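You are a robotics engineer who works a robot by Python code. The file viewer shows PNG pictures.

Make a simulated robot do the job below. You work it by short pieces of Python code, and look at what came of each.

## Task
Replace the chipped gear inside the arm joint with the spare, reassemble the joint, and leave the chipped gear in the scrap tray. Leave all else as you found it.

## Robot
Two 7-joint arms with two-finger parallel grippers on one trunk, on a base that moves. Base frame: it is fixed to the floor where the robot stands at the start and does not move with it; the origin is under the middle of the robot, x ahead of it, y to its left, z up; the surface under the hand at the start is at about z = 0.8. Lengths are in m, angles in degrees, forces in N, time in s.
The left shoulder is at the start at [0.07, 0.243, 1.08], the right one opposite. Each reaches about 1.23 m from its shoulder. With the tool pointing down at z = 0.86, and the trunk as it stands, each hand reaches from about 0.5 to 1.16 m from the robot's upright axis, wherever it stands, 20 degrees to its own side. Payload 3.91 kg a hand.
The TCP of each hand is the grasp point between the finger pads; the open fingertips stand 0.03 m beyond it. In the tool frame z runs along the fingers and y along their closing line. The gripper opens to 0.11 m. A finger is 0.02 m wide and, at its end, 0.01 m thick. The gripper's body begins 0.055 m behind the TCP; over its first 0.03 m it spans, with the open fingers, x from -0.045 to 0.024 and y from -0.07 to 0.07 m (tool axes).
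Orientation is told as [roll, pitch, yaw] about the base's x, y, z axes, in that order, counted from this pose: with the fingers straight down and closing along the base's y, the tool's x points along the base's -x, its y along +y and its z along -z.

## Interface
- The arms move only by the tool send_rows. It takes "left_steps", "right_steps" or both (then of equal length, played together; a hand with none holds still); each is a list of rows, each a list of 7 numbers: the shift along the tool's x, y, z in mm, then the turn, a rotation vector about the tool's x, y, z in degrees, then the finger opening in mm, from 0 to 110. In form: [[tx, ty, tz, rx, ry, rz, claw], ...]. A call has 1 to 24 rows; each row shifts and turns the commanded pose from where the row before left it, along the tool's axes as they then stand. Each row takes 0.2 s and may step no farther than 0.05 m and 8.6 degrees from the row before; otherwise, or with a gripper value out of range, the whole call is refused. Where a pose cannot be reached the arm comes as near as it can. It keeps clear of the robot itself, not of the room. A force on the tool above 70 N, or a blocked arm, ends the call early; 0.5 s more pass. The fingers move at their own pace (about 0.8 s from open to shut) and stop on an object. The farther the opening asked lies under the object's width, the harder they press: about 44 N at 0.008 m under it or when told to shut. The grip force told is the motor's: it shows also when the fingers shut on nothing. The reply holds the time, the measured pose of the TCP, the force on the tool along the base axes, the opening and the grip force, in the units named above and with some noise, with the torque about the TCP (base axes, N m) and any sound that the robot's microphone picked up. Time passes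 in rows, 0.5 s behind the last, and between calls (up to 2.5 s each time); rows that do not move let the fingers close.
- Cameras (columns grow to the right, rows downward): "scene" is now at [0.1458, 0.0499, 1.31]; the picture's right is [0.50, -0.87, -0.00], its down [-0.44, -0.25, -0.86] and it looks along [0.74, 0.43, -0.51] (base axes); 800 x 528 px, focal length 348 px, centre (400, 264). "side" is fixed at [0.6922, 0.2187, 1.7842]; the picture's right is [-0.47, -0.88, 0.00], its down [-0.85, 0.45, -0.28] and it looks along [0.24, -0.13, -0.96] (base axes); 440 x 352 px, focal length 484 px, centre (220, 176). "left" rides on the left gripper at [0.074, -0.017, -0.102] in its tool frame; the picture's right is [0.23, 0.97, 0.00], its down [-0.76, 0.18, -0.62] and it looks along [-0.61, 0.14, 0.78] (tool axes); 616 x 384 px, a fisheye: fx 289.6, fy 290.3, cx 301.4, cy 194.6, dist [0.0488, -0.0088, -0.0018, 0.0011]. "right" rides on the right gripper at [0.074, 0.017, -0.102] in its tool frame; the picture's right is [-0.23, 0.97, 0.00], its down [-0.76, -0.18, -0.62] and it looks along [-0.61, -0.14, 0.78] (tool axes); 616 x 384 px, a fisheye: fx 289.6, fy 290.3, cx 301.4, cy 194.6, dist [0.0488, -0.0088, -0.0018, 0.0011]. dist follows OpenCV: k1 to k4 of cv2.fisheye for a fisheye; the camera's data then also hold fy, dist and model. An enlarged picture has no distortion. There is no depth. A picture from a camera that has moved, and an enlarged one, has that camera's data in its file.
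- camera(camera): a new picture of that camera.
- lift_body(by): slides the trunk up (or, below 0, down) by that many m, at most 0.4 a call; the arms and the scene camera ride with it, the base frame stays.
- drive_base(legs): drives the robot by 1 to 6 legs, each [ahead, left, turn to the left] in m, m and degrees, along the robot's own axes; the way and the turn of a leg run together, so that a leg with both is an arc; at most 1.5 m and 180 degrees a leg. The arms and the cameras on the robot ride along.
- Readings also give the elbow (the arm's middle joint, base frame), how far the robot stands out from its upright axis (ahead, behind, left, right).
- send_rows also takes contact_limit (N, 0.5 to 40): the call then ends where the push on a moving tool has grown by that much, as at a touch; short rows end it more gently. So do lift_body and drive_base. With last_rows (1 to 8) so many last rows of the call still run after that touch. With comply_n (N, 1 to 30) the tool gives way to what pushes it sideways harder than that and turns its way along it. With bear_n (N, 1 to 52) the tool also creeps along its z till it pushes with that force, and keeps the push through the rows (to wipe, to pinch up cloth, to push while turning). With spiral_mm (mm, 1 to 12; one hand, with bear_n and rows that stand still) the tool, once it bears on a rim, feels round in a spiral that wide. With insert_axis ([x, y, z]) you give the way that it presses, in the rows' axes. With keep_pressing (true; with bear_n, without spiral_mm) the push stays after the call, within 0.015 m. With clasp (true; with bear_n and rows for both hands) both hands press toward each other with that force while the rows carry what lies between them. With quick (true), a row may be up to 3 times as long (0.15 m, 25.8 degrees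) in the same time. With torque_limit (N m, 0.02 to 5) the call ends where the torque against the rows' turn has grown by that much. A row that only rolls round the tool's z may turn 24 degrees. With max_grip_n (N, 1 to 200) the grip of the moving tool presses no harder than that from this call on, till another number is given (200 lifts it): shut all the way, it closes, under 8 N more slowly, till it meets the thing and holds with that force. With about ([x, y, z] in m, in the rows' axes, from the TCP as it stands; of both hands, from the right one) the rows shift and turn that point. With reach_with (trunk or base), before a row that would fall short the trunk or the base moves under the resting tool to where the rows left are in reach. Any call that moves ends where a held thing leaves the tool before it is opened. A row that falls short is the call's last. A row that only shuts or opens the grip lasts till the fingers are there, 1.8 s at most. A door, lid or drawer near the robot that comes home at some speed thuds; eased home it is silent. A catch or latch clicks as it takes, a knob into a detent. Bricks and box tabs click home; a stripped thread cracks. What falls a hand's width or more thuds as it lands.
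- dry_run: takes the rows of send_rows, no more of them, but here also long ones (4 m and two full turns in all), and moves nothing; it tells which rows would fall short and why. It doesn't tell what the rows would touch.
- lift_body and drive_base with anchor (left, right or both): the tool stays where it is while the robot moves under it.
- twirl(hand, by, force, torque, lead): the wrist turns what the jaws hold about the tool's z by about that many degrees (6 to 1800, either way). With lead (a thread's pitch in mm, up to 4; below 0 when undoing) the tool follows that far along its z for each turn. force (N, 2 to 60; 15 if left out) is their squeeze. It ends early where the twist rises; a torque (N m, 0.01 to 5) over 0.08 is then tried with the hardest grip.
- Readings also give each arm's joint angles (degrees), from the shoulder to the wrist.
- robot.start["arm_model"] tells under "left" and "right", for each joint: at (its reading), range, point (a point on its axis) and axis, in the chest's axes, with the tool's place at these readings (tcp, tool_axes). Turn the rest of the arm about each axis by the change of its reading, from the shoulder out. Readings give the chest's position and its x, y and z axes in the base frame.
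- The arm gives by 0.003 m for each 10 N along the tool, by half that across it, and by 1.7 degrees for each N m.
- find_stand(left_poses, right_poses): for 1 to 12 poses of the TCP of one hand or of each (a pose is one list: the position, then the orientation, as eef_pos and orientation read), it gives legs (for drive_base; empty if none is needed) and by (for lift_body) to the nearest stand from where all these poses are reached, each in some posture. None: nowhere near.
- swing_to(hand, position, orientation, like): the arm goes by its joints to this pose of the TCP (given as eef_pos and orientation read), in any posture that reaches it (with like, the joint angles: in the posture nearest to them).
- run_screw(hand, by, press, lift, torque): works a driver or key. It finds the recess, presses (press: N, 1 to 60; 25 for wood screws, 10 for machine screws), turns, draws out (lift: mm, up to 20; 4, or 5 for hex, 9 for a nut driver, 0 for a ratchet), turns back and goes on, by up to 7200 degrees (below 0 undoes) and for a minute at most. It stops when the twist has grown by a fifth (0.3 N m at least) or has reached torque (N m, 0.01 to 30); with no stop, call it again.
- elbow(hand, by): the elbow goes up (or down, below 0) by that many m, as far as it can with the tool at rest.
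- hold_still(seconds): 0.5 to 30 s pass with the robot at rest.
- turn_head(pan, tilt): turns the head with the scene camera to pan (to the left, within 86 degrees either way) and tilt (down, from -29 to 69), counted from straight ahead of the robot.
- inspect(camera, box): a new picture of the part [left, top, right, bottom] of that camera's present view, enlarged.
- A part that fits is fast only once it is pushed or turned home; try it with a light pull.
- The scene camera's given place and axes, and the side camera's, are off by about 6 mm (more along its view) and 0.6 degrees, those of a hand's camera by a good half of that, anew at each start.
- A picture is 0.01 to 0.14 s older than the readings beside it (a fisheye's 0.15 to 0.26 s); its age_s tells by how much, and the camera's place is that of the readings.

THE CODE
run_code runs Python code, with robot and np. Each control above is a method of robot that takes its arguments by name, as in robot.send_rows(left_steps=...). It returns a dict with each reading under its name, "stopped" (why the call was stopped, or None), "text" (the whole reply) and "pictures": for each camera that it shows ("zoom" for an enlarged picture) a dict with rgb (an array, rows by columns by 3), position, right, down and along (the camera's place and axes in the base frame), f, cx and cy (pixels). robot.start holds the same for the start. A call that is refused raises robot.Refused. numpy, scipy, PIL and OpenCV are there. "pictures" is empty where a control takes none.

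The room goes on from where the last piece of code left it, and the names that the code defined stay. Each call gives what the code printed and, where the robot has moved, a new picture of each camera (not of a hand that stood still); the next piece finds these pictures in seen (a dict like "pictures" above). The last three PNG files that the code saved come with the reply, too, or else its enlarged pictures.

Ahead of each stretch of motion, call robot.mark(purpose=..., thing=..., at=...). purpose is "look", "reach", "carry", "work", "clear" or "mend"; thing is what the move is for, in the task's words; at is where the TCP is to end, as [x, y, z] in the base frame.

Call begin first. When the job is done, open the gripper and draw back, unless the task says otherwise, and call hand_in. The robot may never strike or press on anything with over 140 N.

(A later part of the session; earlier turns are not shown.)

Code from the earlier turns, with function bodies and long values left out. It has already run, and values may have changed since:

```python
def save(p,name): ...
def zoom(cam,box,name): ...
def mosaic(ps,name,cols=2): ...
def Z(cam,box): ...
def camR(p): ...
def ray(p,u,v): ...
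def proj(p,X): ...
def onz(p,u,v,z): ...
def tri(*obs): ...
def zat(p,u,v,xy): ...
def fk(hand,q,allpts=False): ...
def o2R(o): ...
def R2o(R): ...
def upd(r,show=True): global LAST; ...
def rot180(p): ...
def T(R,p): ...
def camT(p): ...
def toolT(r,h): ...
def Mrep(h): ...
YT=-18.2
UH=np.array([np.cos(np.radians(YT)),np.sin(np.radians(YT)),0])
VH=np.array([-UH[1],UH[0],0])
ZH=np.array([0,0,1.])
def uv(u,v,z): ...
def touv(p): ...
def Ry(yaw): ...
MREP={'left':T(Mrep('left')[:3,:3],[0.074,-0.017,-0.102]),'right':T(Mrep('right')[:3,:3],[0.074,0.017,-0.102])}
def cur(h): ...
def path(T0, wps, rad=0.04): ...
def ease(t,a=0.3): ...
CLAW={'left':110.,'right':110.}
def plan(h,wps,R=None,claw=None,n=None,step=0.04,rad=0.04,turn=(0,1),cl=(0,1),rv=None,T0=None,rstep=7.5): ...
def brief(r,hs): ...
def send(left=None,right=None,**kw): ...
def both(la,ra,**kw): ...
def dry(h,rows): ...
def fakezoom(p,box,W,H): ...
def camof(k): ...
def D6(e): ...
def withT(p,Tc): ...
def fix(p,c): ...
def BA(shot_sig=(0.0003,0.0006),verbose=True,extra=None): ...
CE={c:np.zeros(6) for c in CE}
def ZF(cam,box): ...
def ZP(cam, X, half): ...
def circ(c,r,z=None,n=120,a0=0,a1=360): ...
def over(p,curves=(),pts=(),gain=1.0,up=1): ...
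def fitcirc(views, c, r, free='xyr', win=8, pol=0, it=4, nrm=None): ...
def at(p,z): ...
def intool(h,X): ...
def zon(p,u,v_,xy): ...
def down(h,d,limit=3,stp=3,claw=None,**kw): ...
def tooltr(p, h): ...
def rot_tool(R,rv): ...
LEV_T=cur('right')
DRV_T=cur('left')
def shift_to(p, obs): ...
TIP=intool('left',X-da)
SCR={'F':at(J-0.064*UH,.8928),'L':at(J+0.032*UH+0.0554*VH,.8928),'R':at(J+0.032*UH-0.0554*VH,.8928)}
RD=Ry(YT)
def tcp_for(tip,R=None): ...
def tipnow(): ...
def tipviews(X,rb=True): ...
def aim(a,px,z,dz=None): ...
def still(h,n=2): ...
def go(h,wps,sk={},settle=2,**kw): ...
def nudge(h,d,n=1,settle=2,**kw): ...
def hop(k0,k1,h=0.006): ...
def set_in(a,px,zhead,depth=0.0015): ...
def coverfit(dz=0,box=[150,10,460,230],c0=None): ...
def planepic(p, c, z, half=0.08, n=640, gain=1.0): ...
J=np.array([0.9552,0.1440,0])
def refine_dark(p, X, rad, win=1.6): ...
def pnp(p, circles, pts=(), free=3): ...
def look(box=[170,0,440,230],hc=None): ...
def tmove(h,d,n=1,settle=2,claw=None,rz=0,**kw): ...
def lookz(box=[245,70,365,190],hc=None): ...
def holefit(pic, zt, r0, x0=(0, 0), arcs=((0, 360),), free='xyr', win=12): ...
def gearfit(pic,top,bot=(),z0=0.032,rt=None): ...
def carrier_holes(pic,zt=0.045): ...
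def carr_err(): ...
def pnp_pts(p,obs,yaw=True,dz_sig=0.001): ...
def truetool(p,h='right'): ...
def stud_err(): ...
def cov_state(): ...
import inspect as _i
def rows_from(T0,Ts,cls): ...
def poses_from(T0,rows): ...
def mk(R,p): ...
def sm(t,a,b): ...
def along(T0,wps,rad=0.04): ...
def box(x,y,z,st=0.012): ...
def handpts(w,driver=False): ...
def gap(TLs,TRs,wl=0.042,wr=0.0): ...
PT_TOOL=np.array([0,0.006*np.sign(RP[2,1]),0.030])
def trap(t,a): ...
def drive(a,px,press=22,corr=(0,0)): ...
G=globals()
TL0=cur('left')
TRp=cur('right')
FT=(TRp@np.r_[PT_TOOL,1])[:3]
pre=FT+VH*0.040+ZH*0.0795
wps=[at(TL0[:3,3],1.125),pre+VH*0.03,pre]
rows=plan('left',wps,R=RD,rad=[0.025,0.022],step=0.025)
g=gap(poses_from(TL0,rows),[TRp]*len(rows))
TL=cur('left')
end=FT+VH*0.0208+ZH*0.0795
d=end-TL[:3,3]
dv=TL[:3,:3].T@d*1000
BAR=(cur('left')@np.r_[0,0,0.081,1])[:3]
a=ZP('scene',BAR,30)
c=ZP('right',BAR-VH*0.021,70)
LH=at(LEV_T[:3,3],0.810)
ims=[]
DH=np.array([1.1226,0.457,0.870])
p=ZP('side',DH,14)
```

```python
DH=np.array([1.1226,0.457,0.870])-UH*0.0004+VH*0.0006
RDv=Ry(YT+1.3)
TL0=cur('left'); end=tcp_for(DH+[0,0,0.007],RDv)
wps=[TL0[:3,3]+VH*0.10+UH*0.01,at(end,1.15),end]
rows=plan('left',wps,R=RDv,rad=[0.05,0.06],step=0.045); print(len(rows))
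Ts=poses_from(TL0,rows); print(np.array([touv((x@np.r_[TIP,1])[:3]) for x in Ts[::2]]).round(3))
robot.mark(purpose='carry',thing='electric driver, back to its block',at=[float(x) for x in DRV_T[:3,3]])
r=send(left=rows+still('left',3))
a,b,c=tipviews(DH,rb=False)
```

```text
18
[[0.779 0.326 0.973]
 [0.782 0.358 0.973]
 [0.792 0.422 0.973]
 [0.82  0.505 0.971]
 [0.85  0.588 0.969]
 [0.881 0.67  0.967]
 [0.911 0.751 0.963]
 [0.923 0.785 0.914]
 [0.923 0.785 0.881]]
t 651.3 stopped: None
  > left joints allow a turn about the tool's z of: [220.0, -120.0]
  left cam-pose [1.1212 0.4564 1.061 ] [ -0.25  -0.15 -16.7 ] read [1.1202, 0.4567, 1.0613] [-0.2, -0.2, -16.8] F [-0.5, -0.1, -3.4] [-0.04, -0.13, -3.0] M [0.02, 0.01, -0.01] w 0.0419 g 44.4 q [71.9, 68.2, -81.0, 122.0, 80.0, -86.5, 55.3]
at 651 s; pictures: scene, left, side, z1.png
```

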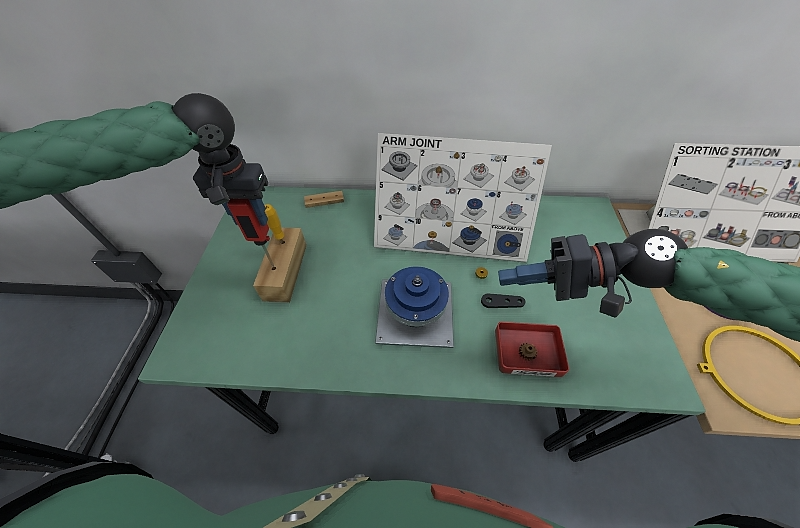

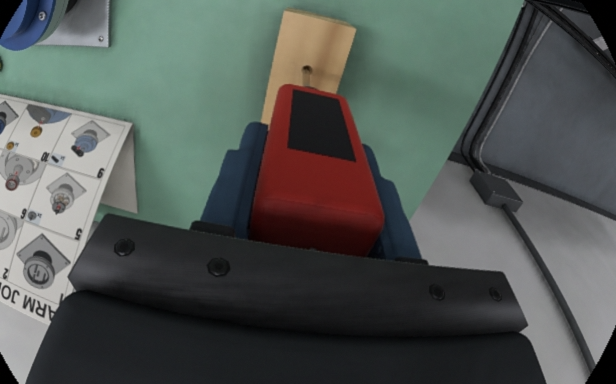

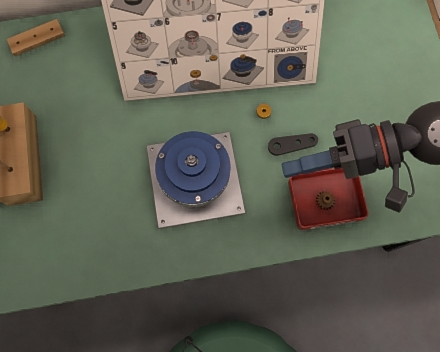

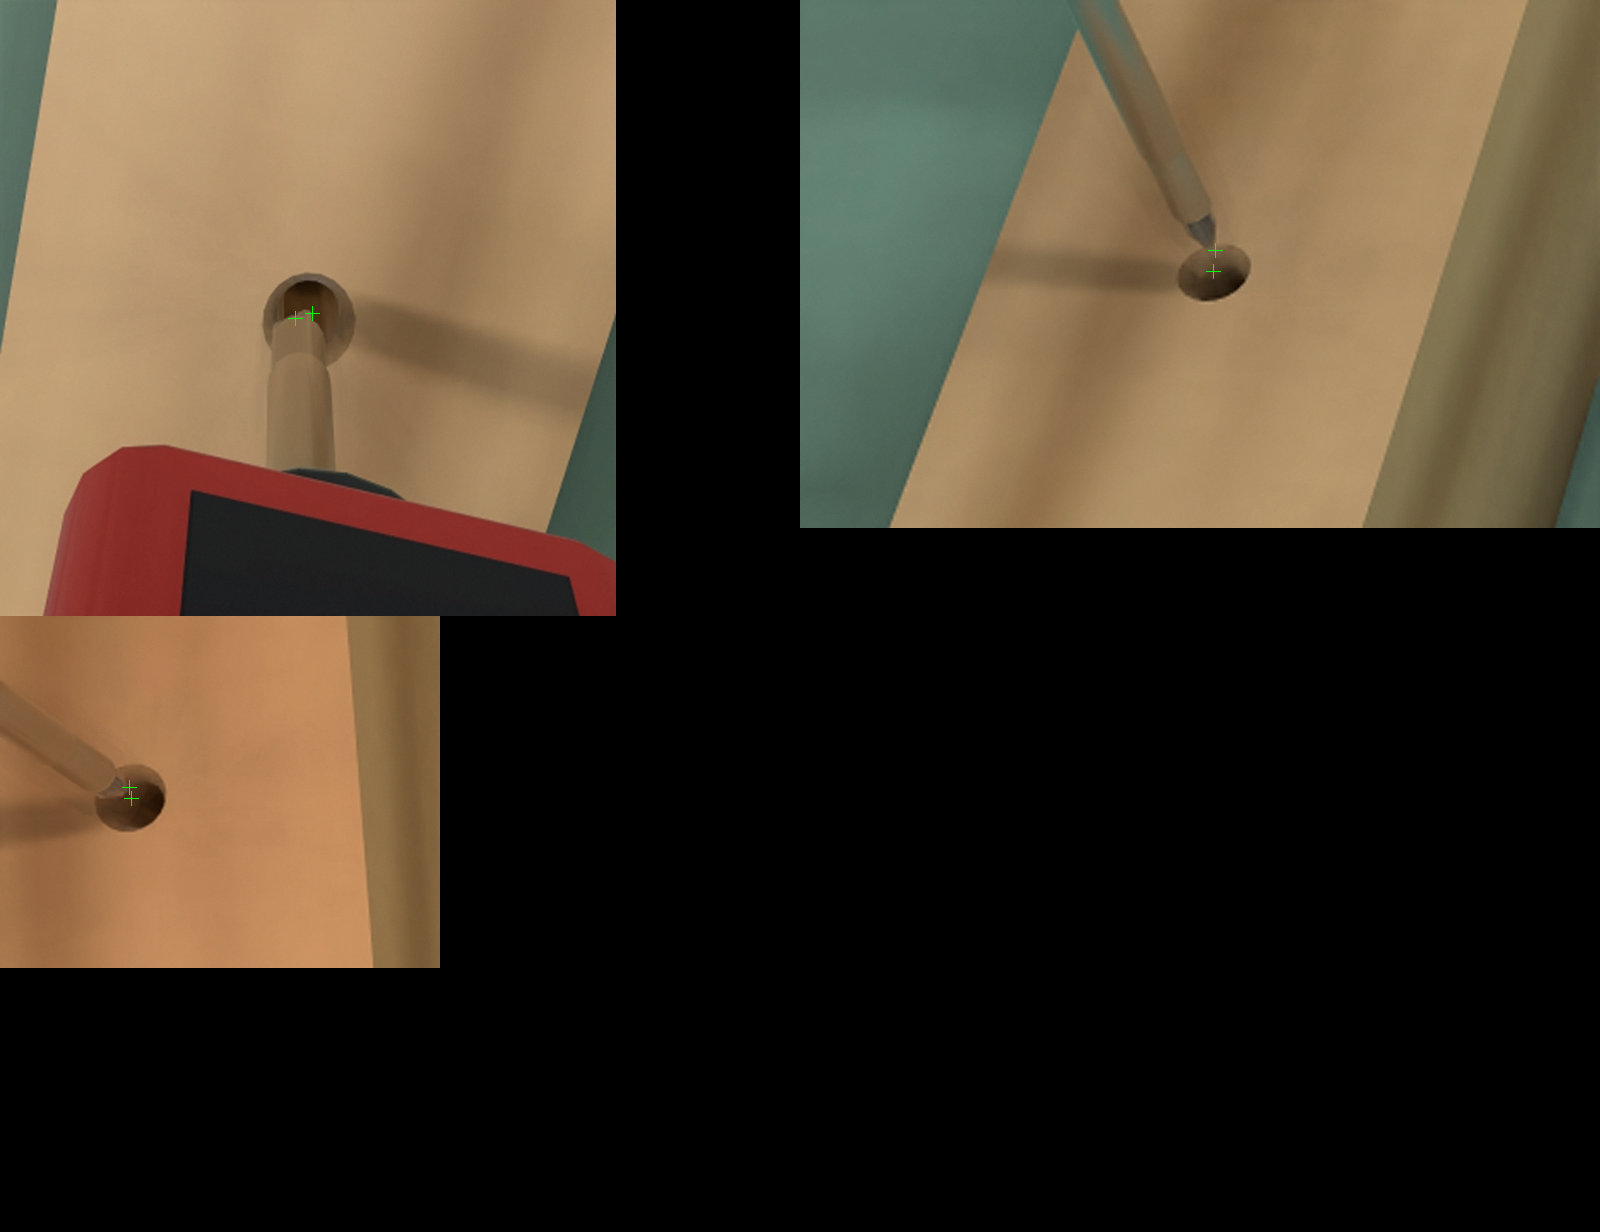

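```python
d=aim(a,(309,320),0.870); TL=cur('left'); d[2]=0
dv=TL[:3,:3].T@(d*0.8+[0,0,-0.002])*1000
H=TL[2,3]-0.002-0.9855; dz=TL[:3,:3].T@np.array([0,0,-H])*1000; n=15
rows=[[float(x) for x in dv]+[0,0,0,0]]+[[float(x) for x in dz/n]+[0,0,0,0]]*n
r=send(left=rows,contact_limit=5)
print(cur('left')[:3,3]-DRV_T[:3,3])
p=ZP('scene',DH+[0,0,.03],40); mosaic([over(p,gain=1.3)],'z1.png',1)
```

```text
aim error mm (uv) [ 1.2666  2.0955 -5.9655]
t 655.3 stopped: stopped in row 16 (left hand): the force on the tool changed by as much as was asked; the commanded pose now lies on the row's line, as far along as the tool got
  > left joints allow a turn about the tool's z of: [220.0, -120.0]
  > stopped in row 16 (left hand): the force on the tool changed by as much as was asked; the commanded pose now lies on the row's line, as far along as the tool got
  left cam-pose [1.1242 0.4583 0.9871] [ -0.47  -0.2  -16.77] read [1.1224, 0.458, 0.9873] [-0.3, -0.2, -16.8] F [0.2, -0.7, -0.1]  M [-0.05, -0.02, 0.03] w 0.0419 g 43.4 q [66.8, 67.1, -83.6, 119.3, 74.5, -80.8, 54.6]
[ 0.0011  0.0023 -0.0021]
at 655 s; pictures: scene, left, side, z1.png
```

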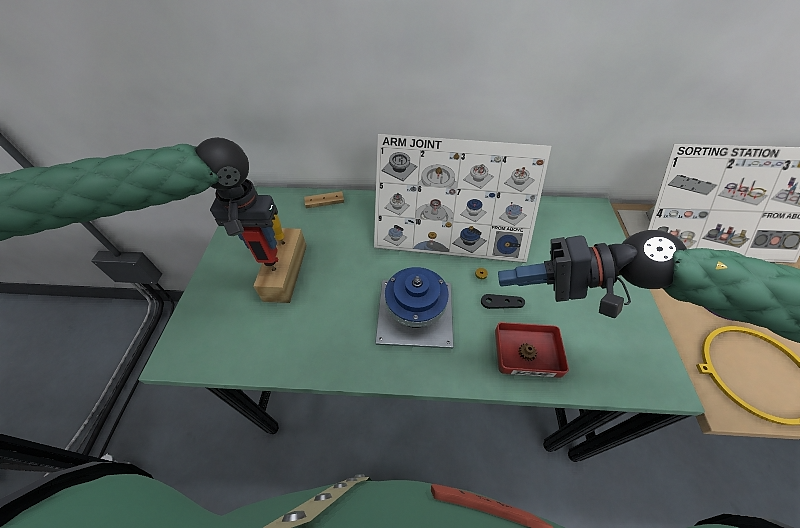

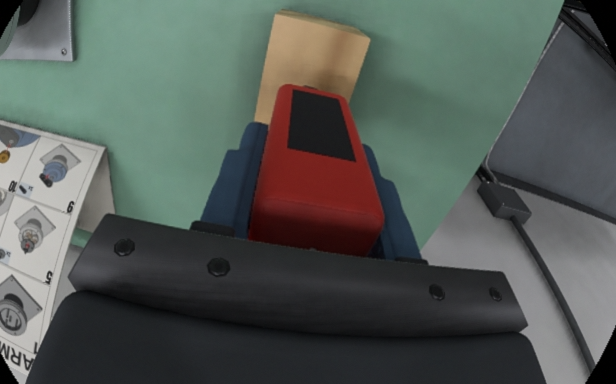

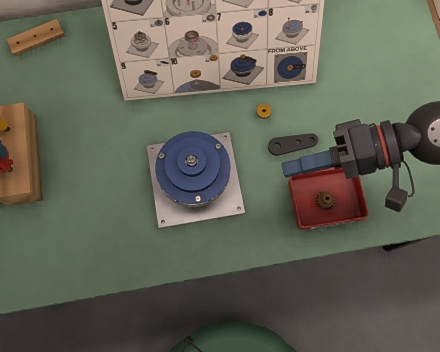

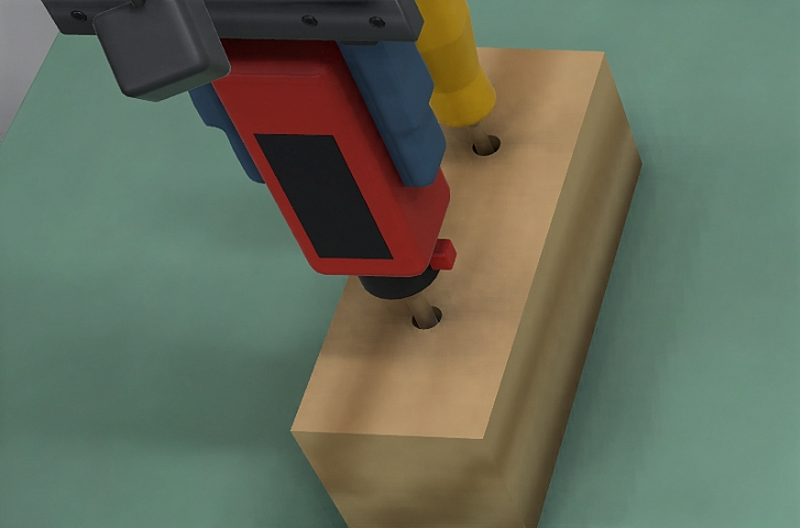

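```python
TL=cur('left'); end=at(TL[:3,3],1.15)-UH*0.10
robot.mark(purpose='clear',thing='electric driver',at=[float(x) for x in end])
CLAW['left']=72
rows=[[0,0,0,0,0,0,72]]+plan('left',[at(TL[:3,3],1.125),end],rad=0.04,step=0.04)
r=send(left=rows)
p=ZP('scene',DH+[0,0,.06],55); mosaic([over(p,gain=1.3)],'z1.png',1)
```

```text
t 658.2 stopped: None
  > left joints allow a turn about the tool's z of: [230.0, -110.0]
  left cam-pose [1.0277 0.4902 1.1503] [ -0.32  -0.21 -16.71] read [1.0281, 0.4915, 1.1515] [-0.3, -0.3, -16.8] F [0.0, -0.2, -0.4]  M [-0.02, 0.01, 0.01] w 0.0718 g 0.0 q [75.0, 76.4, -75.4, 135.1, 87.2, -91.9, 60.0]
at 658 s; pictures: scene, left, side, z1.png
```

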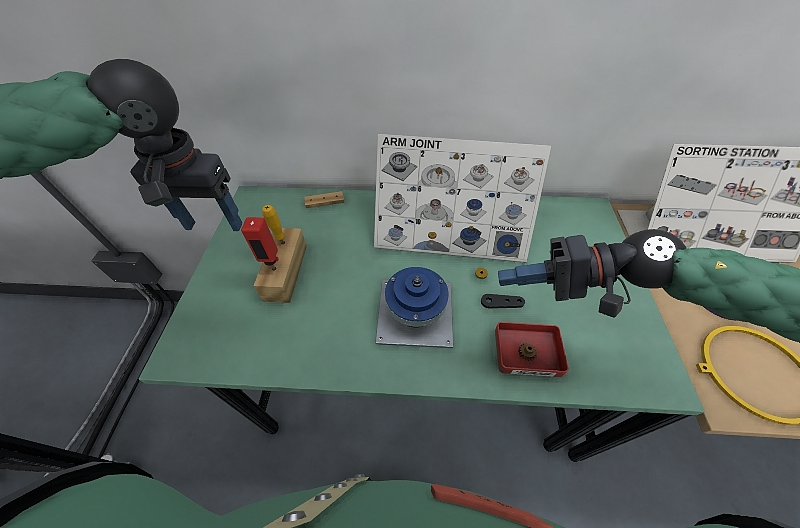

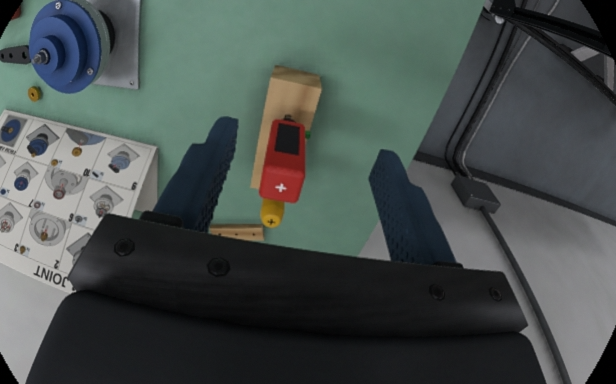

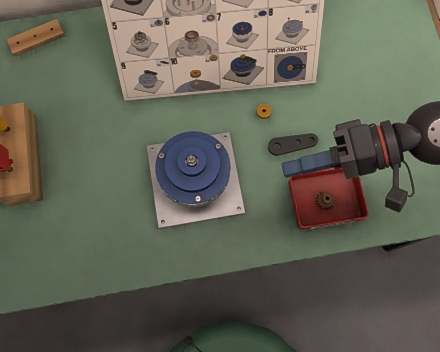

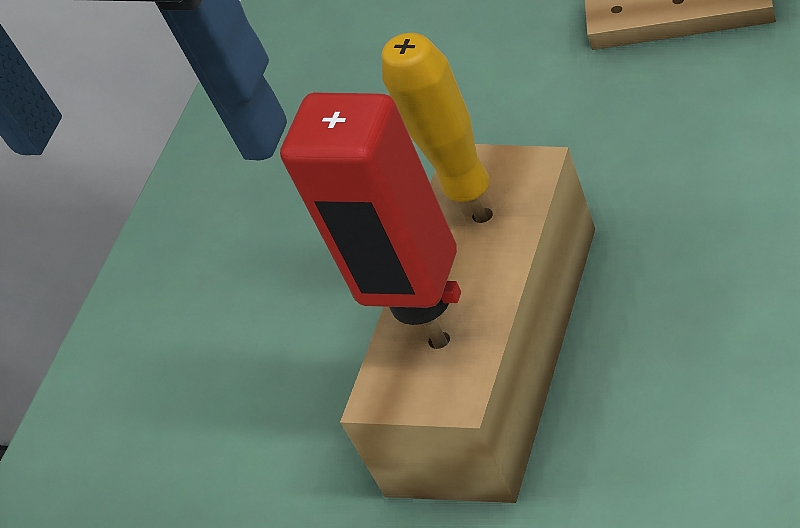

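```python
p=ZP('side',LH-VH*0.03,35); im=planepic(p,LH-VH*0.03,0.8095,half=0.06,n=520,gain=1.8); im[260,:]=(0,255,0); im[:,260]=(0,255,0)
LHc=LH-UH*0.0007+VH*0.0015
RLv=Ry(YT-90+1.0)
TR0=cur('right')
wps=[at(LHc,0.97),at(LHc,0.848)]
rows=plan('right',wps,R=RLv,claw=54,rad=0.06,step=0.04,turn=(0,0.8),cl=(0.2,0.7)); print(len(rows))
Ts=poses_from(TR0,rows)
PR=handpts(0.054); 
for x in Ts[::3]+Ts[-1:]:
    Q=PR@x[:3,:3].T+x[:3,3]; print(touv(x[:3,3]).round(3),'minz',Q[:,2].min().round(3),'max u',(Q@UH).max().round(3),'max v',(Q@VH).max().round(3))
t=robot.dry_run(right_steps=rows if len(rows)<=24 else rows_from(TR0,Ts[1::2],[54]*len(Ts[1::2])))['text']; print(t)
mosaic([im],'z1.png',1)
```

```text
26
[0.78  0.272 1.083] minz 1.034 max u 0.834 max v 0.313
[0.791 0.27  1.073] minz 1.025 max u 0.84 max v 0.313
[0.815 0.266 1.05 ] minz 1.0 max u 0.869 max v 0.312
[0.849 0.261 1.019] minz 0.97 max u 0.91 max v 0.305
[0.88  0.256 0.985] minz 0.94 max u 0.947 max v 0.321
[0.899 0.253 0.943] minz 0.905 max u 0.969 max v 0.347
[0.902 0.252 0.897] minz 0.867 max u 0.973 max v 0.358
[0.902 0.252 0.864] minz 0.834 max u 0.973 max v 0.358
[0.902 0.252 0.849] minz 0.819 max u 0.973 max v 0.358
[0.902 0.252 0.848] minz 0.818 max u 0.973 max v 0.358
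every row is in reach
at 658 s; pictures: scene, side, z1.png
```

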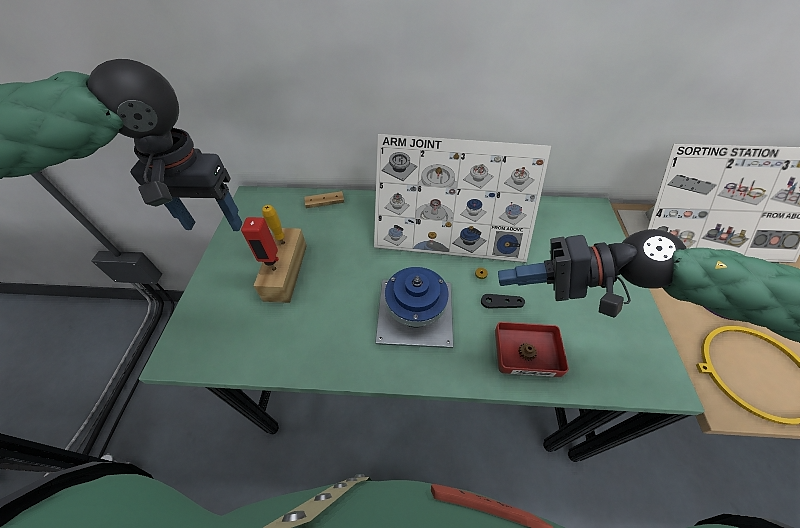

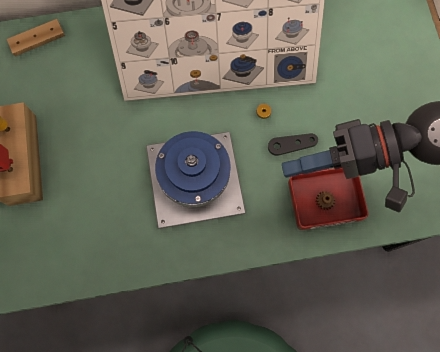

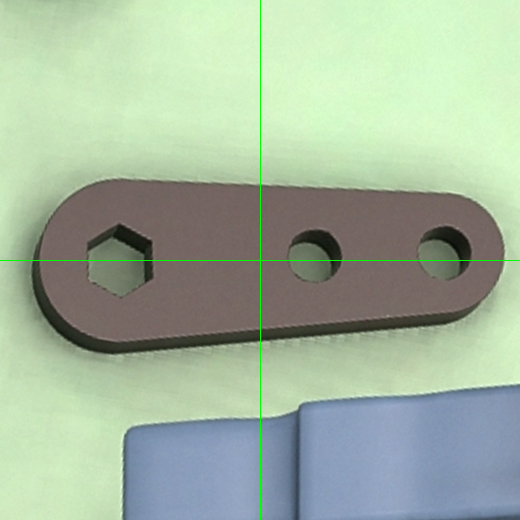

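```python
LHc=LH-UH*0.0003+VH*0.0015
wps=[at(LHc,0.97),at(LHc,0.846)]
rows=plan('right',wps,R=RLv,claw=54,rad=0.06,step=0.04,turn=(0,0.9),cl=(0.2,0.7),rstep=8.4); print(len(rows))
robot.mark(purpose='reach',thing='lever',at=[float(x) for x in at(LHc,0.8315)])
r=send(right=rows+[[0,0,0,0,0,0,54]]*min(2,max(0,24-len(rows))))
z=ZP('right',at(LHc,0.8095),100)
im=planepic(z,LHc,0.8095,half=0.04,n=600,gain=1.8); im[300,:]=(0,255,0); im[:,300]=(0,255,0)
mosaic([over(z,gain=1.6),im],'z1.png',2)
print(touv(cur('right')[:3,3]-LHc))
```

```text
21
t 663.6 stopped: None
  > right joints allow a turn about the tool's z of: [230.0, -150.0]
  right cam-pose [ 0.9354 -0.044   0.8447] [   0.27    0.04 -106.91] read [0.9353, -0.0441, 0.8456] [0.2, -0.1, -106.8] F [-0.7, 0.1, 0.0] [0.18, 0.05, -0.34] M [-0.03, 0.02, 0.02] w 0.0545 g 0.0 q [54.6, 48.4, -84.4, 114.5, -120.7, 80.4, -24.2]
[-0.0002 -0.0018  0.0347]
at 664 s; pictures: scene, right, side, z1.png
```

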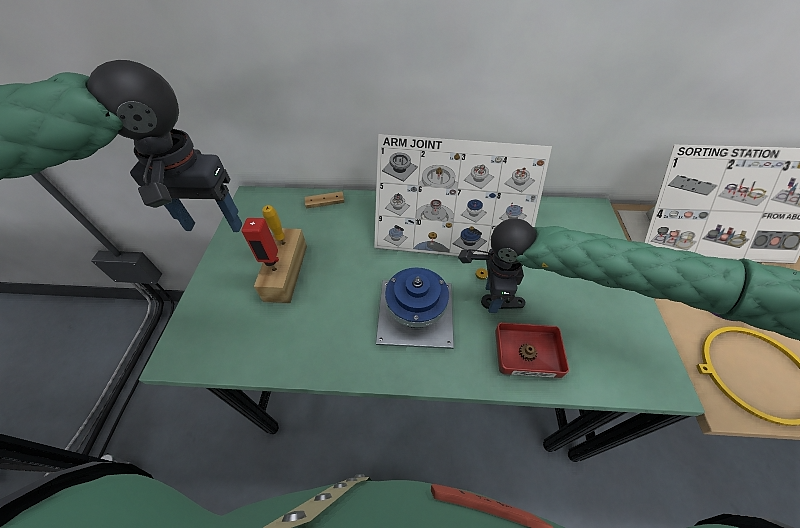

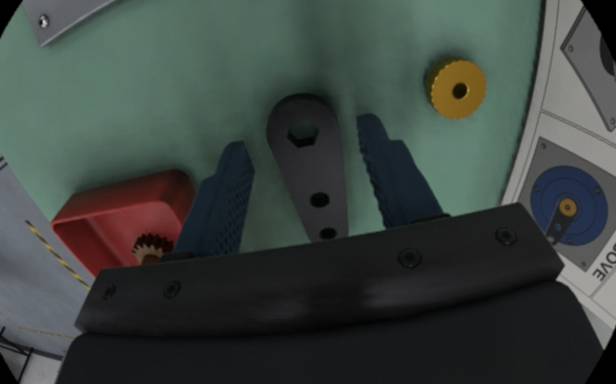

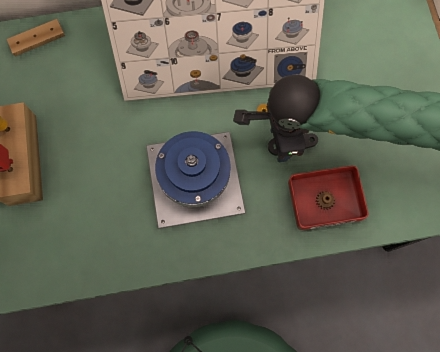

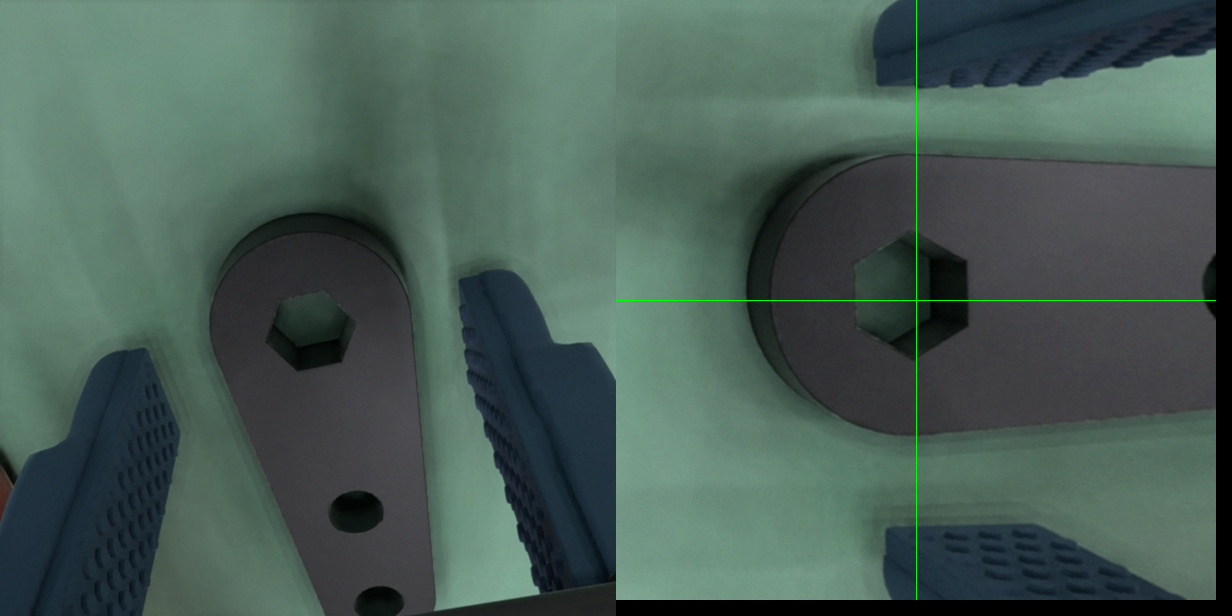

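```python
TR=cur('right'); tgt=at(TR[:3,3]+UH*0.0006+VH*0.0008,0.8312)
rows=plan('right',[tgt],n=3)+[[0,0,0,0,0,0,0]]
r=send(right=rows+[[0,0,0,0,0,0,0]])
TG=cur('right')
z=ZP('right',at(LHc,0.8095),70)
im=planepic(z,LHc,0.8095,half=0.03,n=600,gain=1.8); im[300,:]=(0,255,0); im[:,300]=(0,255,0)
mosaic([over(z,gain=1.6),im],'z1.png',2)
print(touv(TG[:3,3]-LHc)); LEVPIC=z
```

```text
t 665.5 stopped: None
  > right joints allow a turn about the tool's z of: [240.0, -160.0]
  right cam-pose [ 0.9359 -0.0436  0.8332] [   0.12   -0.09 -106.96] read [0.9346, -0.0432, 0.834] [0.1, 0.0, -106.9] F [-0.3, 0.0, 0.5] [0.13, 0.18, 0.77] M [0.03, -0.02, 0.01] w 0.0368 g 43.7 q [54.0, 48.0, -84.7, 113.6, -121.2, 79.8, -24.4]
[ 0.0002 -0.0013  0.0232]
at 666 s; pictures: scene, right, side, z1.png
```

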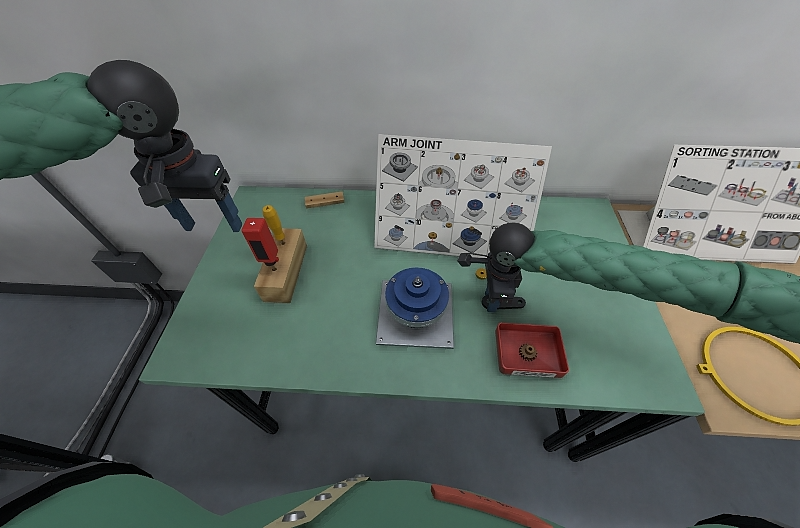

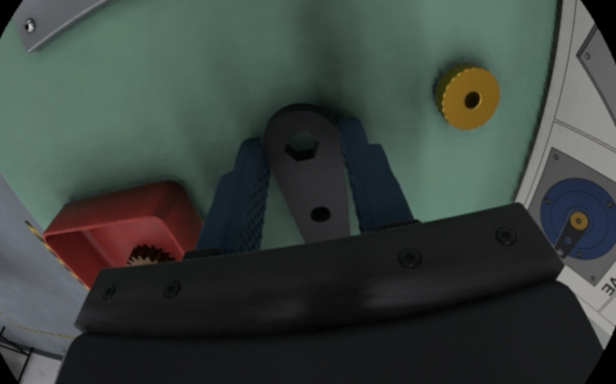

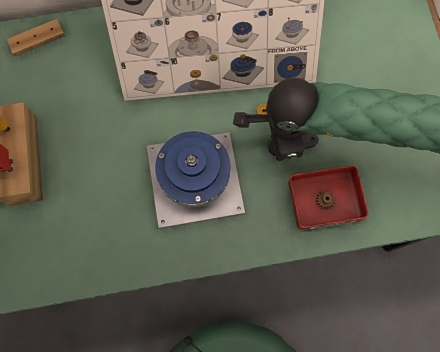

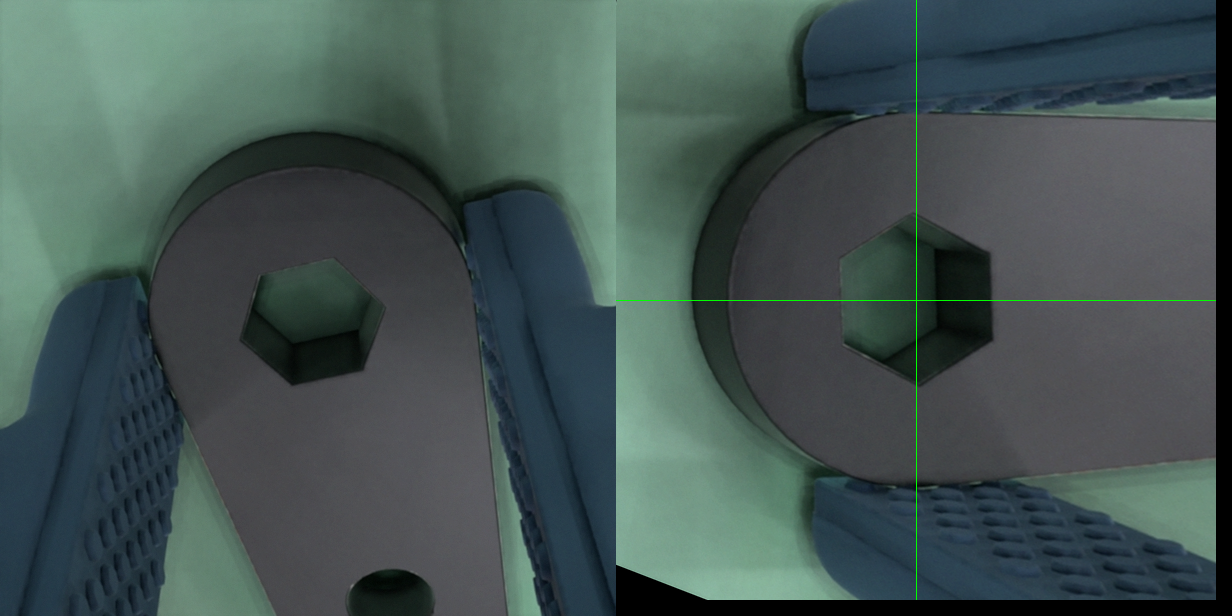

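```python
RLv=Ry(YT-90-0.6)
JS=at(J,0)-VH*0.0008
over_=at(JS,0.987)-RLv@np.array([0.0013,0,0])
robot.mark(purpose='carry',thing='lever, onto the shaft',at=[float(x) for x in at(over_,0.9645)])
r=go('right',[at(TG[:3,3],1.005),at(over_,1.005),over_],R=RLv,rad=[0.06,0.018],step=0.035,settle=3)
def levview():
    Tc=cur('right'); Hc=(Tc@np.r_[0.0013,0,0.0235,1])[:3]
    z=ZP('right',Hc,55)
    s=ZP('scene',at(J,0.95),20); sd=ZP('side',at(J,0.95),25)
    mosaic([over(z,pts=[at(J,0.949),Hc],gain=1.6),over(s,pts=[at(J,0.949),Hc],gain=1.4),over(sd,pts=[at(J,0.949),Hc],gain=1.4)],'z1.png',2)
    return z,s,sd
z,s,sd=levview()
```

```text
t 669.2 stopped: None
  > right joints allow a turn about the tool's z of: [180.0, -170.0]
  right cam-pose [0.9552 0.1421 0.9853] [   0.02   -0.14 -108.85] read [0.9536, 0.1433, 0.9852] [0.0, -0.2, -108.8] F [0.0, -0.1, -1.3] [0.36, -0.22, -0.84] M [0.05, 0.01, -0.01] w 0.0368 g 43.6 q [62.8, 31.7, -82.1, 121.1, -113.7, 95.9, -3.1]
at 669 s; pictures: scene, right, side, z1.png
```

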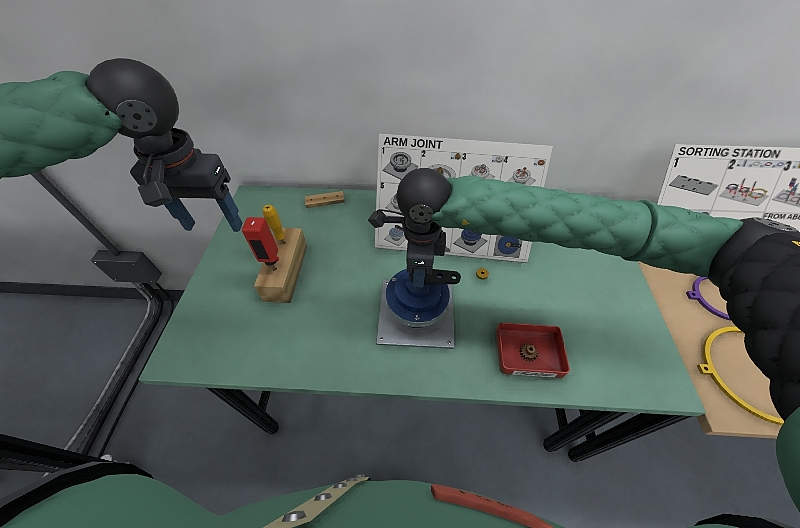

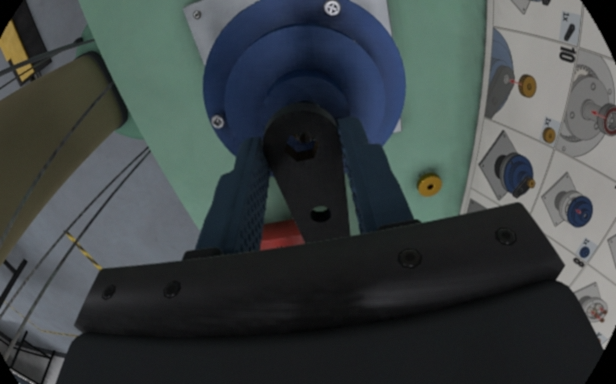

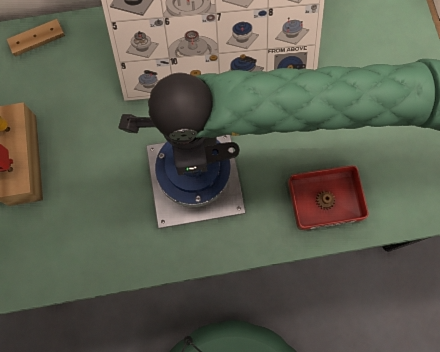

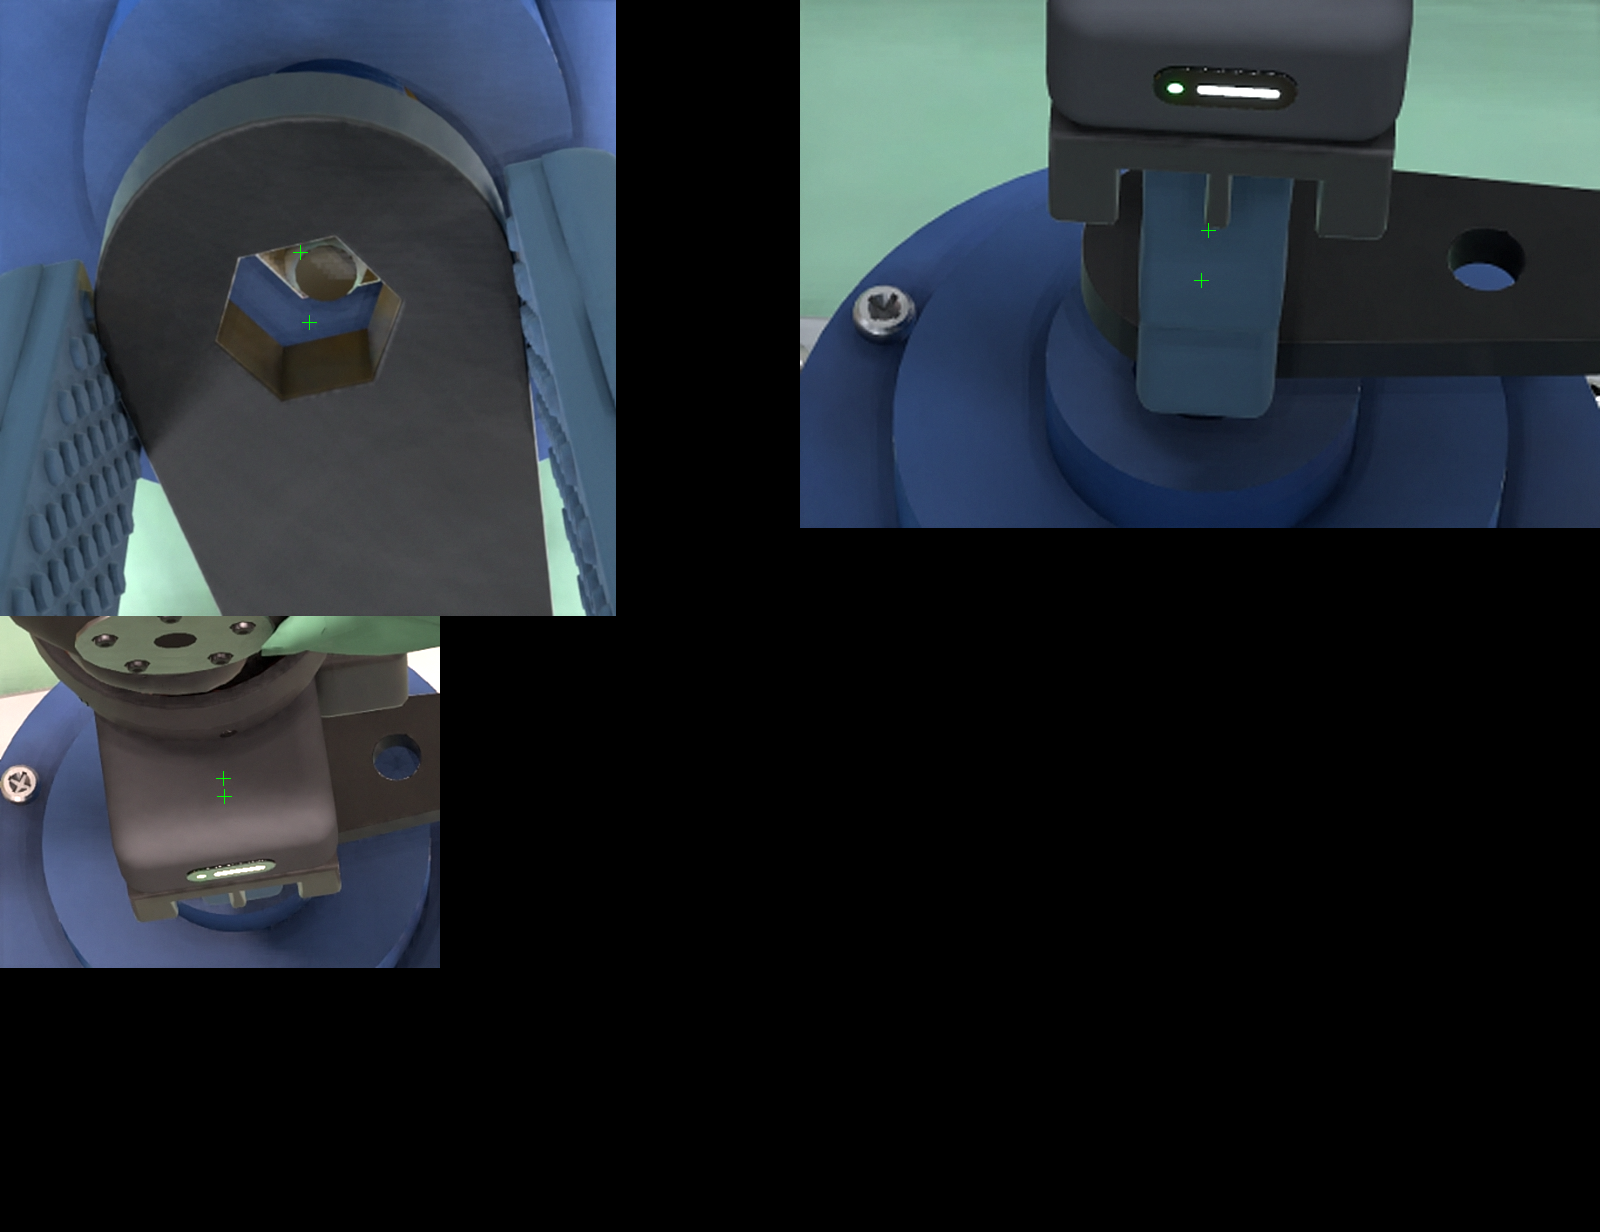

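```python
zz=ZP('right',at(J,0.91),130)
Tc=cur('right'); zt=Tc[2,3]-0.9097
q=withT(z,MREP['right']@D6(CE['right']))
def tool_onz(pic,u,v,zt):
    q=withT(pic,MREP['right']@D6(CE['right'])); return onz(q,u,v,zt)
hexpx=[(240,258),(335,236),(404,300),(375,381),(282,400),(216,341)]
for ztop in (0.0225,0.0235,0.0245):
    H=np.array([tool_onz(z,*p,ztop) for p in hexpx]); c=H.mean(0); print(ztop,c*1000,np.linalg.norm(H-c,axis=1).mean()*1000*np.sqrt(3),np.degrees(np.angle((((H-c)[:,0]+1j*(H-c)[:,1])**6).sum()))/6)
for zs in (0.035,0.0363,0.038): print(zs,tool_onz(z,326,272,zs)*1000)
mosaic([over(zz,gain=1.5)],'z1.png',1)
```

```text
0.0225 [ 1.9617  0.0994 22.5   ] 14.785259437860777 29.127351294395627
0.0235 [ 1.4148 -0.0223 23.5   ] 14.907804604387131 29.127351294395623
0.0245 [ 0.8678 -0.1439 24.5   ] 15.030349770913489 29.127351294395627
0.035 [-0.1068  1.3774 35.    ]
0.0363 [-0.7713  1.2466 36.3   ]
0.038 [-1.6402  1.0755 38.    ]
at 669 s; pictures: z1.png
```

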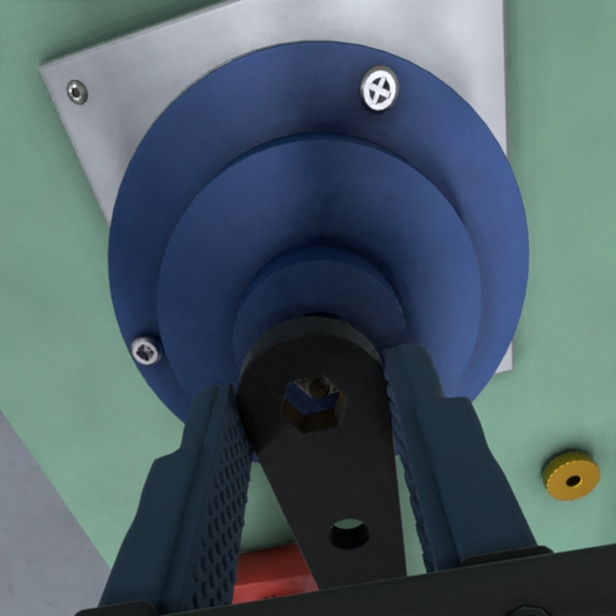

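```python
q=withT(zz,MREP['right']@D6(CE['right']))
ims=[]
for nm,zt_,r0,arcs in(('flange',Tc[2,3]-0.8893,0.072,((-110,-40),(40,110))),('step',Tc[2,3]-0.9097,0.0516,((-110,110),)),('hub',Tc[2,3]-0.9263,0.026,((-80,80),))):
    for free in('xyz','xyr'):
        c,rr,e=holefit(zz,zt_,r0,(-0.0005,0.001),arcs,free,win=6); print(nm,free,(c*1000).round(2),round(rr*1000,2),round(e,2),'nominal z',round(zt_*1000,1))
```

```text
flange xyz [ 0.14  1.89 95.37] 72.0 0.24 nominal z 96.0
flange xyr [-0.07  1.85 95.98] 72.23 0.24 nominal z 96.0
step xyz [-0.11  1.89 75.22] 51.6 0.24 nominal z 75.6
step xyr [-0.25  1.87 75.58] 51.7 0.24 nominal z 75.6
hub xyz [-0.05  1.96 57.83] 26.0 0.25 nominal z 59.0
hub xyr [-0.54  1.86 58.98] 26.19 0.25 nominal z 59.0
at 669 s; pictures: none, as the robot has not moved
```

```python
r=send(right=[[-1.4,1.15,1.5,0,0,0,0],[0,0,4,0,0,0,0],[0,0,3.5,0,0,0,0]]+still('right',3),contact_limit=4)
z,s,sd=levview()
zz=ZP('right',at(J,0.91),135); Tc=cur('right')
for nm,zt_,r0,arcs in(('flange',Tc[2,3]-0.8893,0.072,((-110,-40),(40,110))),('step',Tc[2,3]-0.9097,0.0516,((-110,110),))):
    c,rr,e=holefit(zz,zt_,r0,(0.001,0.0005),arcs,'xyz',win=6); print(nm,(c*1000).round(2),round(rr*1000,2),round(e,2),'nominal z',round(zt_*1000,1))
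```

```text
t 670.6 stopped: None
  > right joints allow a turn about the tool's z of: [190.0, -170.0]
  right cam-pose [0.9546 0.141  0.977 ] [   0.03   -0.19 -108.87] read [0.9525, 0.1423, 0.9766] [0.0, -0.2, -108.8] F [-0.3, 0.1, -1.2] [-0.31, -0.22, -0.74] M [0.05, 0.01, -0.03] w 0.0368 g 44.2 q [62.3, 31.9, -82.5, 120.8, -114.4, 95.3, -3.6]
flange [ 2.34  1.14 86.68] 72.0 0.23 nominal z 87.7
step [ 2.14  1.14 66.58] 51.6 0.24 nominal z 67.3
at 671 s; pictures: scene, right, side, z1.png
```

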